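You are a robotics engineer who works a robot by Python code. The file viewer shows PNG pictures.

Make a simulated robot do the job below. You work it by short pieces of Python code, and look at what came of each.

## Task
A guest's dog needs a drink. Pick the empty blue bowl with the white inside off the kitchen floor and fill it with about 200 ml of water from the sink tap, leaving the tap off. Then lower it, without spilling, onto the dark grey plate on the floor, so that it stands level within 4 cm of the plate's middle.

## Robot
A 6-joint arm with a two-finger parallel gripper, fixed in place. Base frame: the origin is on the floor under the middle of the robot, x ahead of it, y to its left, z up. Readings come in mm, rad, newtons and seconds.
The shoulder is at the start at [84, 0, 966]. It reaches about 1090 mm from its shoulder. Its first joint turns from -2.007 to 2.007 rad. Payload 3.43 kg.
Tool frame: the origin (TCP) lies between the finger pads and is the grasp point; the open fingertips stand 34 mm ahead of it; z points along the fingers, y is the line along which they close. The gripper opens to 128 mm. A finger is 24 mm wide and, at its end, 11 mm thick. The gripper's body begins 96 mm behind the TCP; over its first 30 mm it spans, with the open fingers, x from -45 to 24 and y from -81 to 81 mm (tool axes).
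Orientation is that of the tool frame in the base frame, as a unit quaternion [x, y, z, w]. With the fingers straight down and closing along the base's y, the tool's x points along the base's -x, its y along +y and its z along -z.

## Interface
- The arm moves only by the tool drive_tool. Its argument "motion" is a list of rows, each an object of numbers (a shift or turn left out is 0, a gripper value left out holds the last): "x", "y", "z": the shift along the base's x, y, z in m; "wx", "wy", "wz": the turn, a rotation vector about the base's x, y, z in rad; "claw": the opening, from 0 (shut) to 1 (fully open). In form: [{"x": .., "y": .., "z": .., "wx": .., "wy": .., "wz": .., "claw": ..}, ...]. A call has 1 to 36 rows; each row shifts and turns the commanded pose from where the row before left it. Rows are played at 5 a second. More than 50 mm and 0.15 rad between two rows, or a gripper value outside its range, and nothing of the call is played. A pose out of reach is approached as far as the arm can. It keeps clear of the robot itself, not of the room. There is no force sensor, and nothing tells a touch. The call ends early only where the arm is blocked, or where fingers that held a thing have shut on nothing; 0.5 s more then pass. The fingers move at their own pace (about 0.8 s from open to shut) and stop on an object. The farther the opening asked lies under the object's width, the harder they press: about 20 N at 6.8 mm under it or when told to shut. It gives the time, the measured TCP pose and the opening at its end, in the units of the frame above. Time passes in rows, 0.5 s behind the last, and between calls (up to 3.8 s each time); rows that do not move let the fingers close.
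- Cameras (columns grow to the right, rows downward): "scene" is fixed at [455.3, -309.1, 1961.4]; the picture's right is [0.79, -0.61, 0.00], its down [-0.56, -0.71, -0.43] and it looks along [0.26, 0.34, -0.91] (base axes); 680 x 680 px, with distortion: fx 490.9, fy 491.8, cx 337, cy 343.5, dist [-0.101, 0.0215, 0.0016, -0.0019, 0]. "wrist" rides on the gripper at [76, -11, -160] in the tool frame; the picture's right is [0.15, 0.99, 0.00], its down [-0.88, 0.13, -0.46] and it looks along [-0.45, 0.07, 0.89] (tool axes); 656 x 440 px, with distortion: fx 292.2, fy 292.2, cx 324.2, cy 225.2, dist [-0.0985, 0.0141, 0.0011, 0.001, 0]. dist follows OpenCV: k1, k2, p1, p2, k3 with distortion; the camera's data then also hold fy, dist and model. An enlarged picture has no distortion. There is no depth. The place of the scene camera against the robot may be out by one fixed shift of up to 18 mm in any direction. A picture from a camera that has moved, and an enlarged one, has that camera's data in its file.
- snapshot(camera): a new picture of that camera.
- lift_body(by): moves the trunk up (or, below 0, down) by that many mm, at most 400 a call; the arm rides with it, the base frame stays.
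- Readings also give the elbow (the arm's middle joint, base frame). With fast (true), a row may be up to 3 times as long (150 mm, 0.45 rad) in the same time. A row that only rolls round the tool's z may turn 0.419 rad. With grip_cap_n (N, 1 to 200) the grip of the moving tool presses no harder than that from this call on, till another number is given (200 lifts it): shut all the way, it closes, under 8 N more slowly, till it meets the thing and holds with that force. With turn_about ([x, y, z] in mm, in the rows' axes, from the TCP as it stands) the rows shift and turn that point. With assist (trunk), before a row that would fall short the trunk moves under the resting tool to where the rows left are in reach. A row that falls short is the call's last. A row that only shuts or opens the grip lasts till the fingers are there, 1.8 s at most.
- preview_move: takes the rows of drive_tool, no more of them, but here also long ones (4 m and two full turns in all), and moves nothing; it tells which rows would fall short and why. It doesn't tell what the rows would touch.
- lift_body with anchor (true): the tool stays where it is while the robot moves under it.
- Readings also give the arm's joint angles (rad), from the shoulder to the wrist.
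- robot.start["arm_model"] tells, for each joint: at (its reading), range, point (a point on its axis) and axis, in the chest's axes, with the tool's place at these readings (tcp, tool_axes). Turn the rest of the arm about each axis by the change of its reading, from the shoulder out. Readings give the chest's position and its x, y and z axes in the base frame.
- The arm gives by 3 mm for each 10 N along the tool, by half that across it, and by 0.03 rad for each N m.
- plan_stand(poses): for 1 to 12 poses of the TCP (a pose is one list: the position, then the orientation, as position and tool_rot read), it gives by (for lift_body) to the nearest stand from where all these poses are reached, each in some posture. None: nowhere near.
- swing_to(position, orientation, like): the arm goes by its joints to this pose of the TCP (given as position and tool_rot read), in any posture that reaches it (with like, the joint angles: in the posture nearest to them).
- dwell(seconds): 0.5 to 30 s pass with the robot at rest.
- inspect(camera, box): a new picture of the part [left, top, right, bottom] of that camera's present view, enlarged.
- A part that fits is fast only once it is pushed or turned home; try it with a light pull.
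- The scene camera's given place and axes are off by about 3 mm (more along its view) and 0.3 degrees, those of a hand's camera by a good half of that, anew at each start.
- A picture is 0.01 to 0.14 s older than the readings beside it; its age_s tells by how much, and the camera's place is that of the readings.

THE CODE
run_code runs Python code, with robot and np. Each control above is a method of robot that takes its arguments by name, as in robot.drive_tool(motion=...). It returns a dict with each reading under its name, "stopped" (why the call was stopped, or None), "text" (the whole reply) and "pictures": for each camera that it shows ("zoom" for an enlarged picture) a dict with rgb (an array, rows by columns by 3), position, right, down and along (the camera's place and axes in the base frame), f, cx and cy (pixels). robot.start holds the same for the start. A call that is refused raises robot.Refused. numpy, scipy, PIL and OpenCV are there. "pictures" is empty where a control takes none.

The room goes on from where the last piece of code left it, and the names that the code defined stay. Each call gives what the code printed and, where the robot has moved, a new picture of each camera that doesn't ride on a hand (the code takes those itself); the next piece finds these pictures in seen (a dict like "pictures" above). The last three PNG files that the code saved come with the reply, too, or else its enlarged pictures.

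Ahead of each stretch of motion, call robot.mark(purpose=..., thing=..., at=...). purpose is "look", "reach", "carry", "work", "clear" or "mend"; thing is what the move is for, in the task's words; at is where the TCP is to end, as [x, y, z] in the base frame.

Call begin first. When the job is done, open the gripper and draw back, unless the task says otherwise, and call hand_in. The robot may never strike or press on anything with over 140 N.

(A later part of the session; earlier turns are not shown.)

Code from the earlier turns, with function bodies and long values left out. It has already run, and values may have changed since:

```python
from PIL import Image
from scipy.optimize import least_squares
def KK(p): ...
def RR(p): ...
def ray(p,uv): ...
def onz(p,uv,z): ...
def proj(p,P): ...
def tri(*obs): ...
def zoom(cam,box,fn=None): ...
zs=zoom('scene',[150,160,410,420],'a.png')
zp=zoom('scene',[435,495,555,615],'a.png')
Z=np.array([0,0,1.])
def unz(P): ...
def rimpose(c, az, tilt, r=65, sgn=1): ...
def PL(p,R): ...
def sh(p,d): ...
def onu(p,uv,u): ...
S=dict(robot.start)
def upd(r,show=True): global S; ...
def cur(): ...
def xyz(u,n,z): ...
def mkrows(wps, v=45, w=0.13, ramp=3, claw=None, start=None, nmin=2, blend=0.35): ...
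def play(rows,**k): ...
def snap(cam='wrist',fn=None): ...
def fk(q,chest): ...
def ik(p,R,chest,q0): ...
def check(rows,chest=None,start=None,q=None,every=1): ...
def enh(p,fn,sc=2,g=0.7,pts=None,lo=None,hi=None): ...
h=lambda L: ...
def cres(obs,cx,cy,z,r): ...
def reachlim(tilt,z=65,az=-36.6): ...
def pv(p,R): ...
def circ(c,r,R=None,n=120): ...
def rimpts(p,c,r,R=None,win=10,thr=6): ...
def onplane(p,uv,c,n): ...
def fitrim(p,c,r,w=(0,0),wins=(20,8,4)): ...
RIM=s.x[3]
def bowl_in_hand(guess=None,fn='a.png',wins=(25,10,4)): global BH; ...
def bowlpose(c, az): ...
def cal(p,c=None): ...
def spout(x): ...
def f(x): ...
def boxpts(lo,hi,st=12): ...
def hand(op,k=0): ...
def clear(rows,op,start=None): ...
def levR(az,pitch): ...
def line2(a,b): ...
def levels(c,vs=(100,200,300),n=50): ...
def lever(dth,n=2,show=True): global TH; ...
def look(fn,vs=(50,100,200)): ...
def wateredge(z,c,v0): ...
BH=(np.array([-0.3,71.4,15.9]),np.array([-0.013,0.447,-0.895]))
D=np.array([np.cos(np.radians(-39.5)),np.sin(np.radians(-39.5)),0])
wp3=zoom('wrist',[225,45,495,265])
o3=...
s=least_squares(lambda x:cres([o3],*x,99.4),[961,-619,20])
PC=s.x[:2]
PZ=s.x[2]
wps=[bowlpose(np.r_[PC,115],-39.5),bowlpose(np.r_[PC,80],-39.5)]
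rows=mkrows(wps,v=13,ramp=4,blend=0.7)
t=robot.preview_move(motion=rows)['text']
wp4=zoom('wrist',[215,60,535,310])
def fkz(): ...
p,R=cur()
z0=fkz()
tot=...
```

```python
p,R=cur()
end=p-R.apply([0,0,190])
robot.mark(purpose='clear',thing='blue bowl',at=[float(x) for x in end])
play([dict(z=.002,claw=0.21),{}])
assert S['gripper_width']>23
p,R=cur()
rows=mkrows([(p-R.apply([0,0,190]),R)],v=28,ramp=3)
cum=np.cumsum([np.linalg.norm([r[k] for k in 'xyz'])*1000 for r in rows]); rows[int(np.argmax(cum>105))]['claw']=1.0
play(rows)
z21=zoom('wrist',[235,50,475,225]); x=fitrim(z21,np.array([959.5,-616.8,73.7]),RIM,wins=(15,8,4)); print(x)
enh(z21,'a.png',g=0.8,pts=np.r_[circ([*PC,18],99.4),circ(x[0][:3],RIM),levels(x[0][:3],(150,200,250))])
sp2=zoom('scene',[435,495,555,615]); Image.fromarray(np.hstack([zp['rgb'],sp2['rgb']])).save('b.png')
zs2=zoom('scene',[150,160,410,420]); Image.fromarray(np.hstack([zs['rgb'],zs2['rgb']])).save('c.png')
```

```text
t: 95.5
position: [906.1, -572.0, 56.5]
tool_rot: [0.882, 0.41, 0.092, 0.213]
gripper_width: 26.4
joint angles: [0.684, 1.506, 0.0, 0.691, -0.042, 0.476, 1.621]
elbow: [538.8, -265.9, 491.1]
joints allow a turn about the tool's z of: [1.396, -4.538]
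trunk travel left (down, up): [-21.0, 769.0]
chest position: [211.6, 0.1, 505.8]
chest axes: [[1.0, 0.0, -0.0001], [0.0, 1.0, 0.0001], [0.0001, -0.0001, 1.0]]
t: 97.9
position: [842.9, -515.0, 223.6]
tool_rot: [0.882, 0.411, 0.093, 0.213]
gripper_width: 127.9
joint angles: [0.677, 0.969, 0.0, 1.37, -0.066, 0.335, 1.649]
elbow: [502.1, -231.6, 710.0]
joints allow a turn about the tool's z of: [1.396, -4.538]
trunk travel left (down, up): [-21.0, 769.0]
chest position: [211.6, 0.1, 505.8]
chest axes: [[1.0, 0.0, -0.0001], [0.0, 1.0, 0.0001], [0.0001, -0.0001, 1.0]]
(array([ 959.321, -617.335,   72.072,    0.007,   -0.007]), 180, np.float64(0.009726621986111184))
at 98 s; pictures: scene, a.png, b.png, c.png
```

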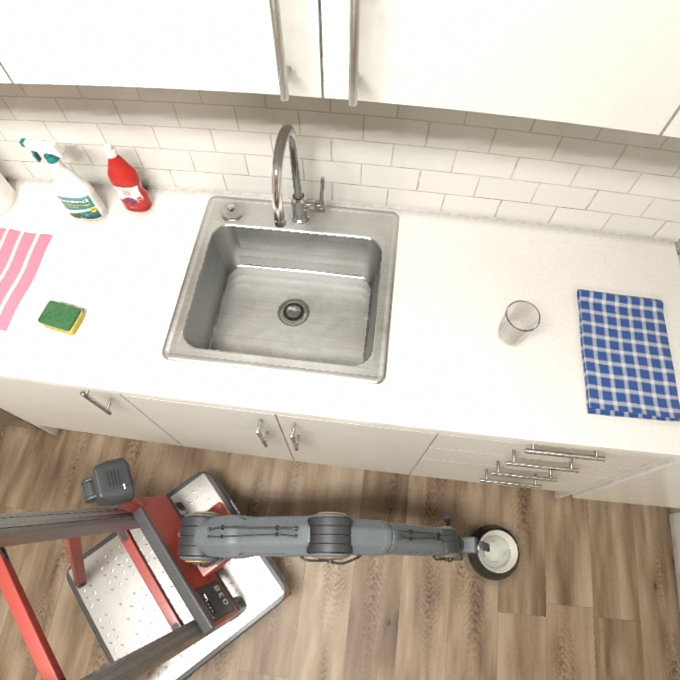

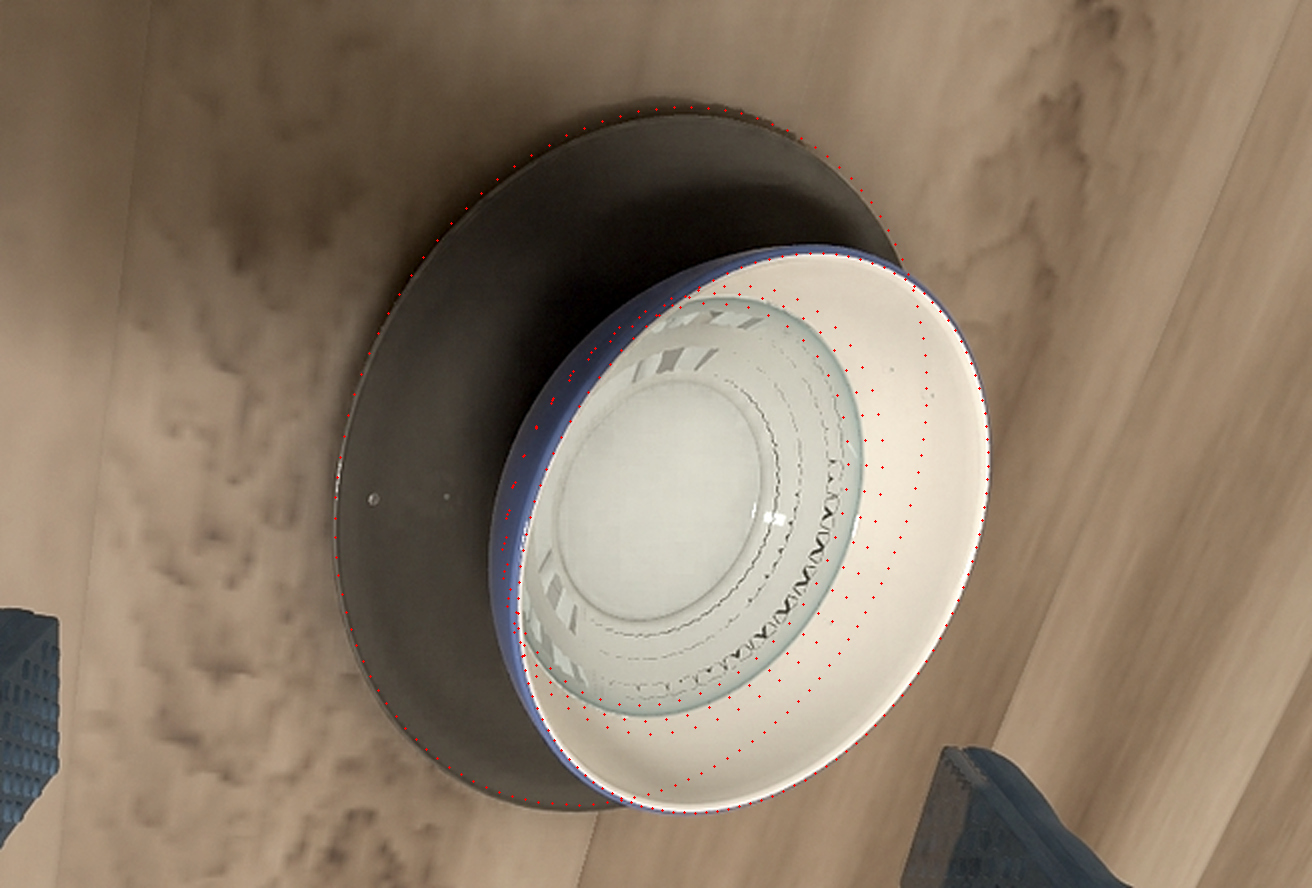

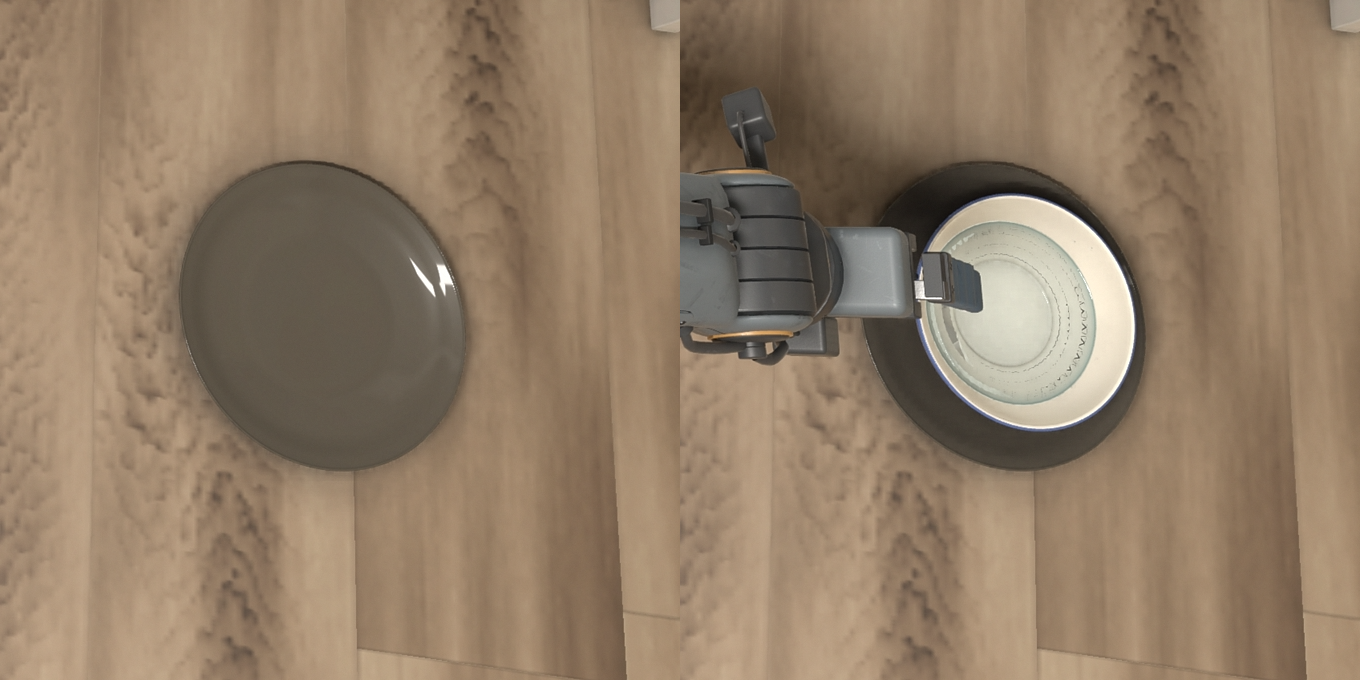

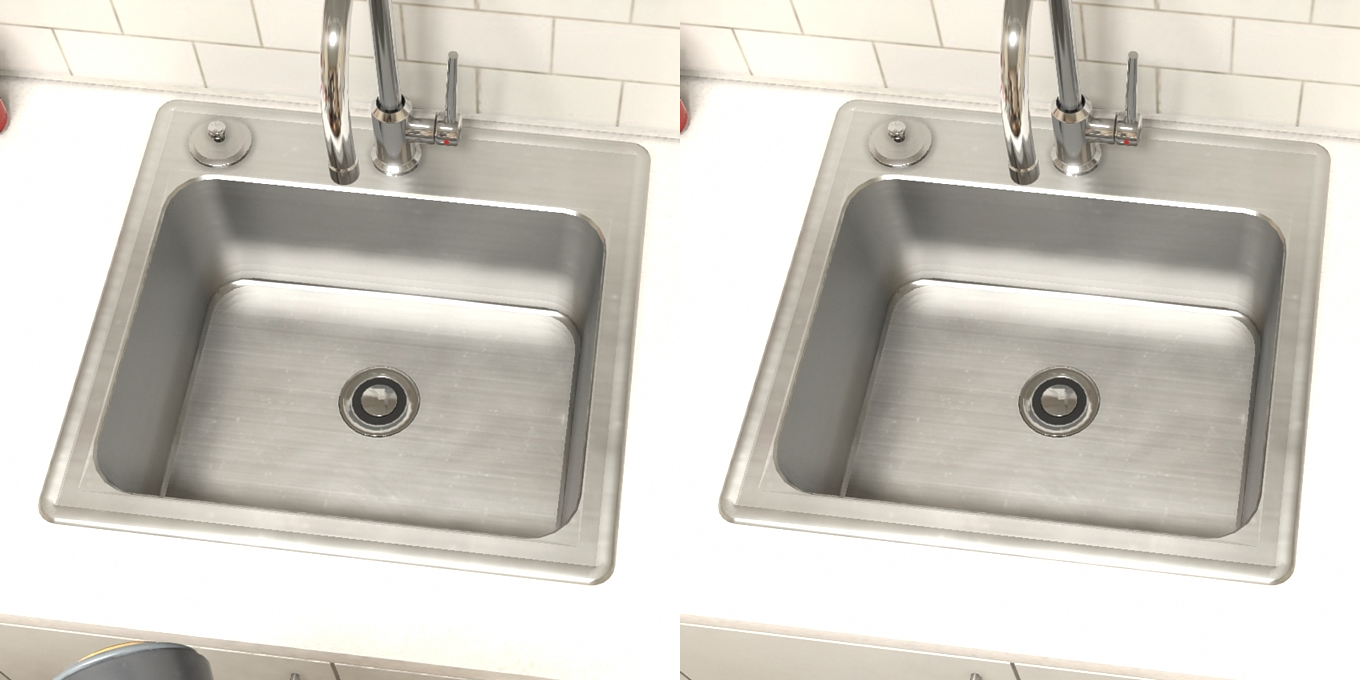

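Request:
hand_in()

```text
Handed in.
```

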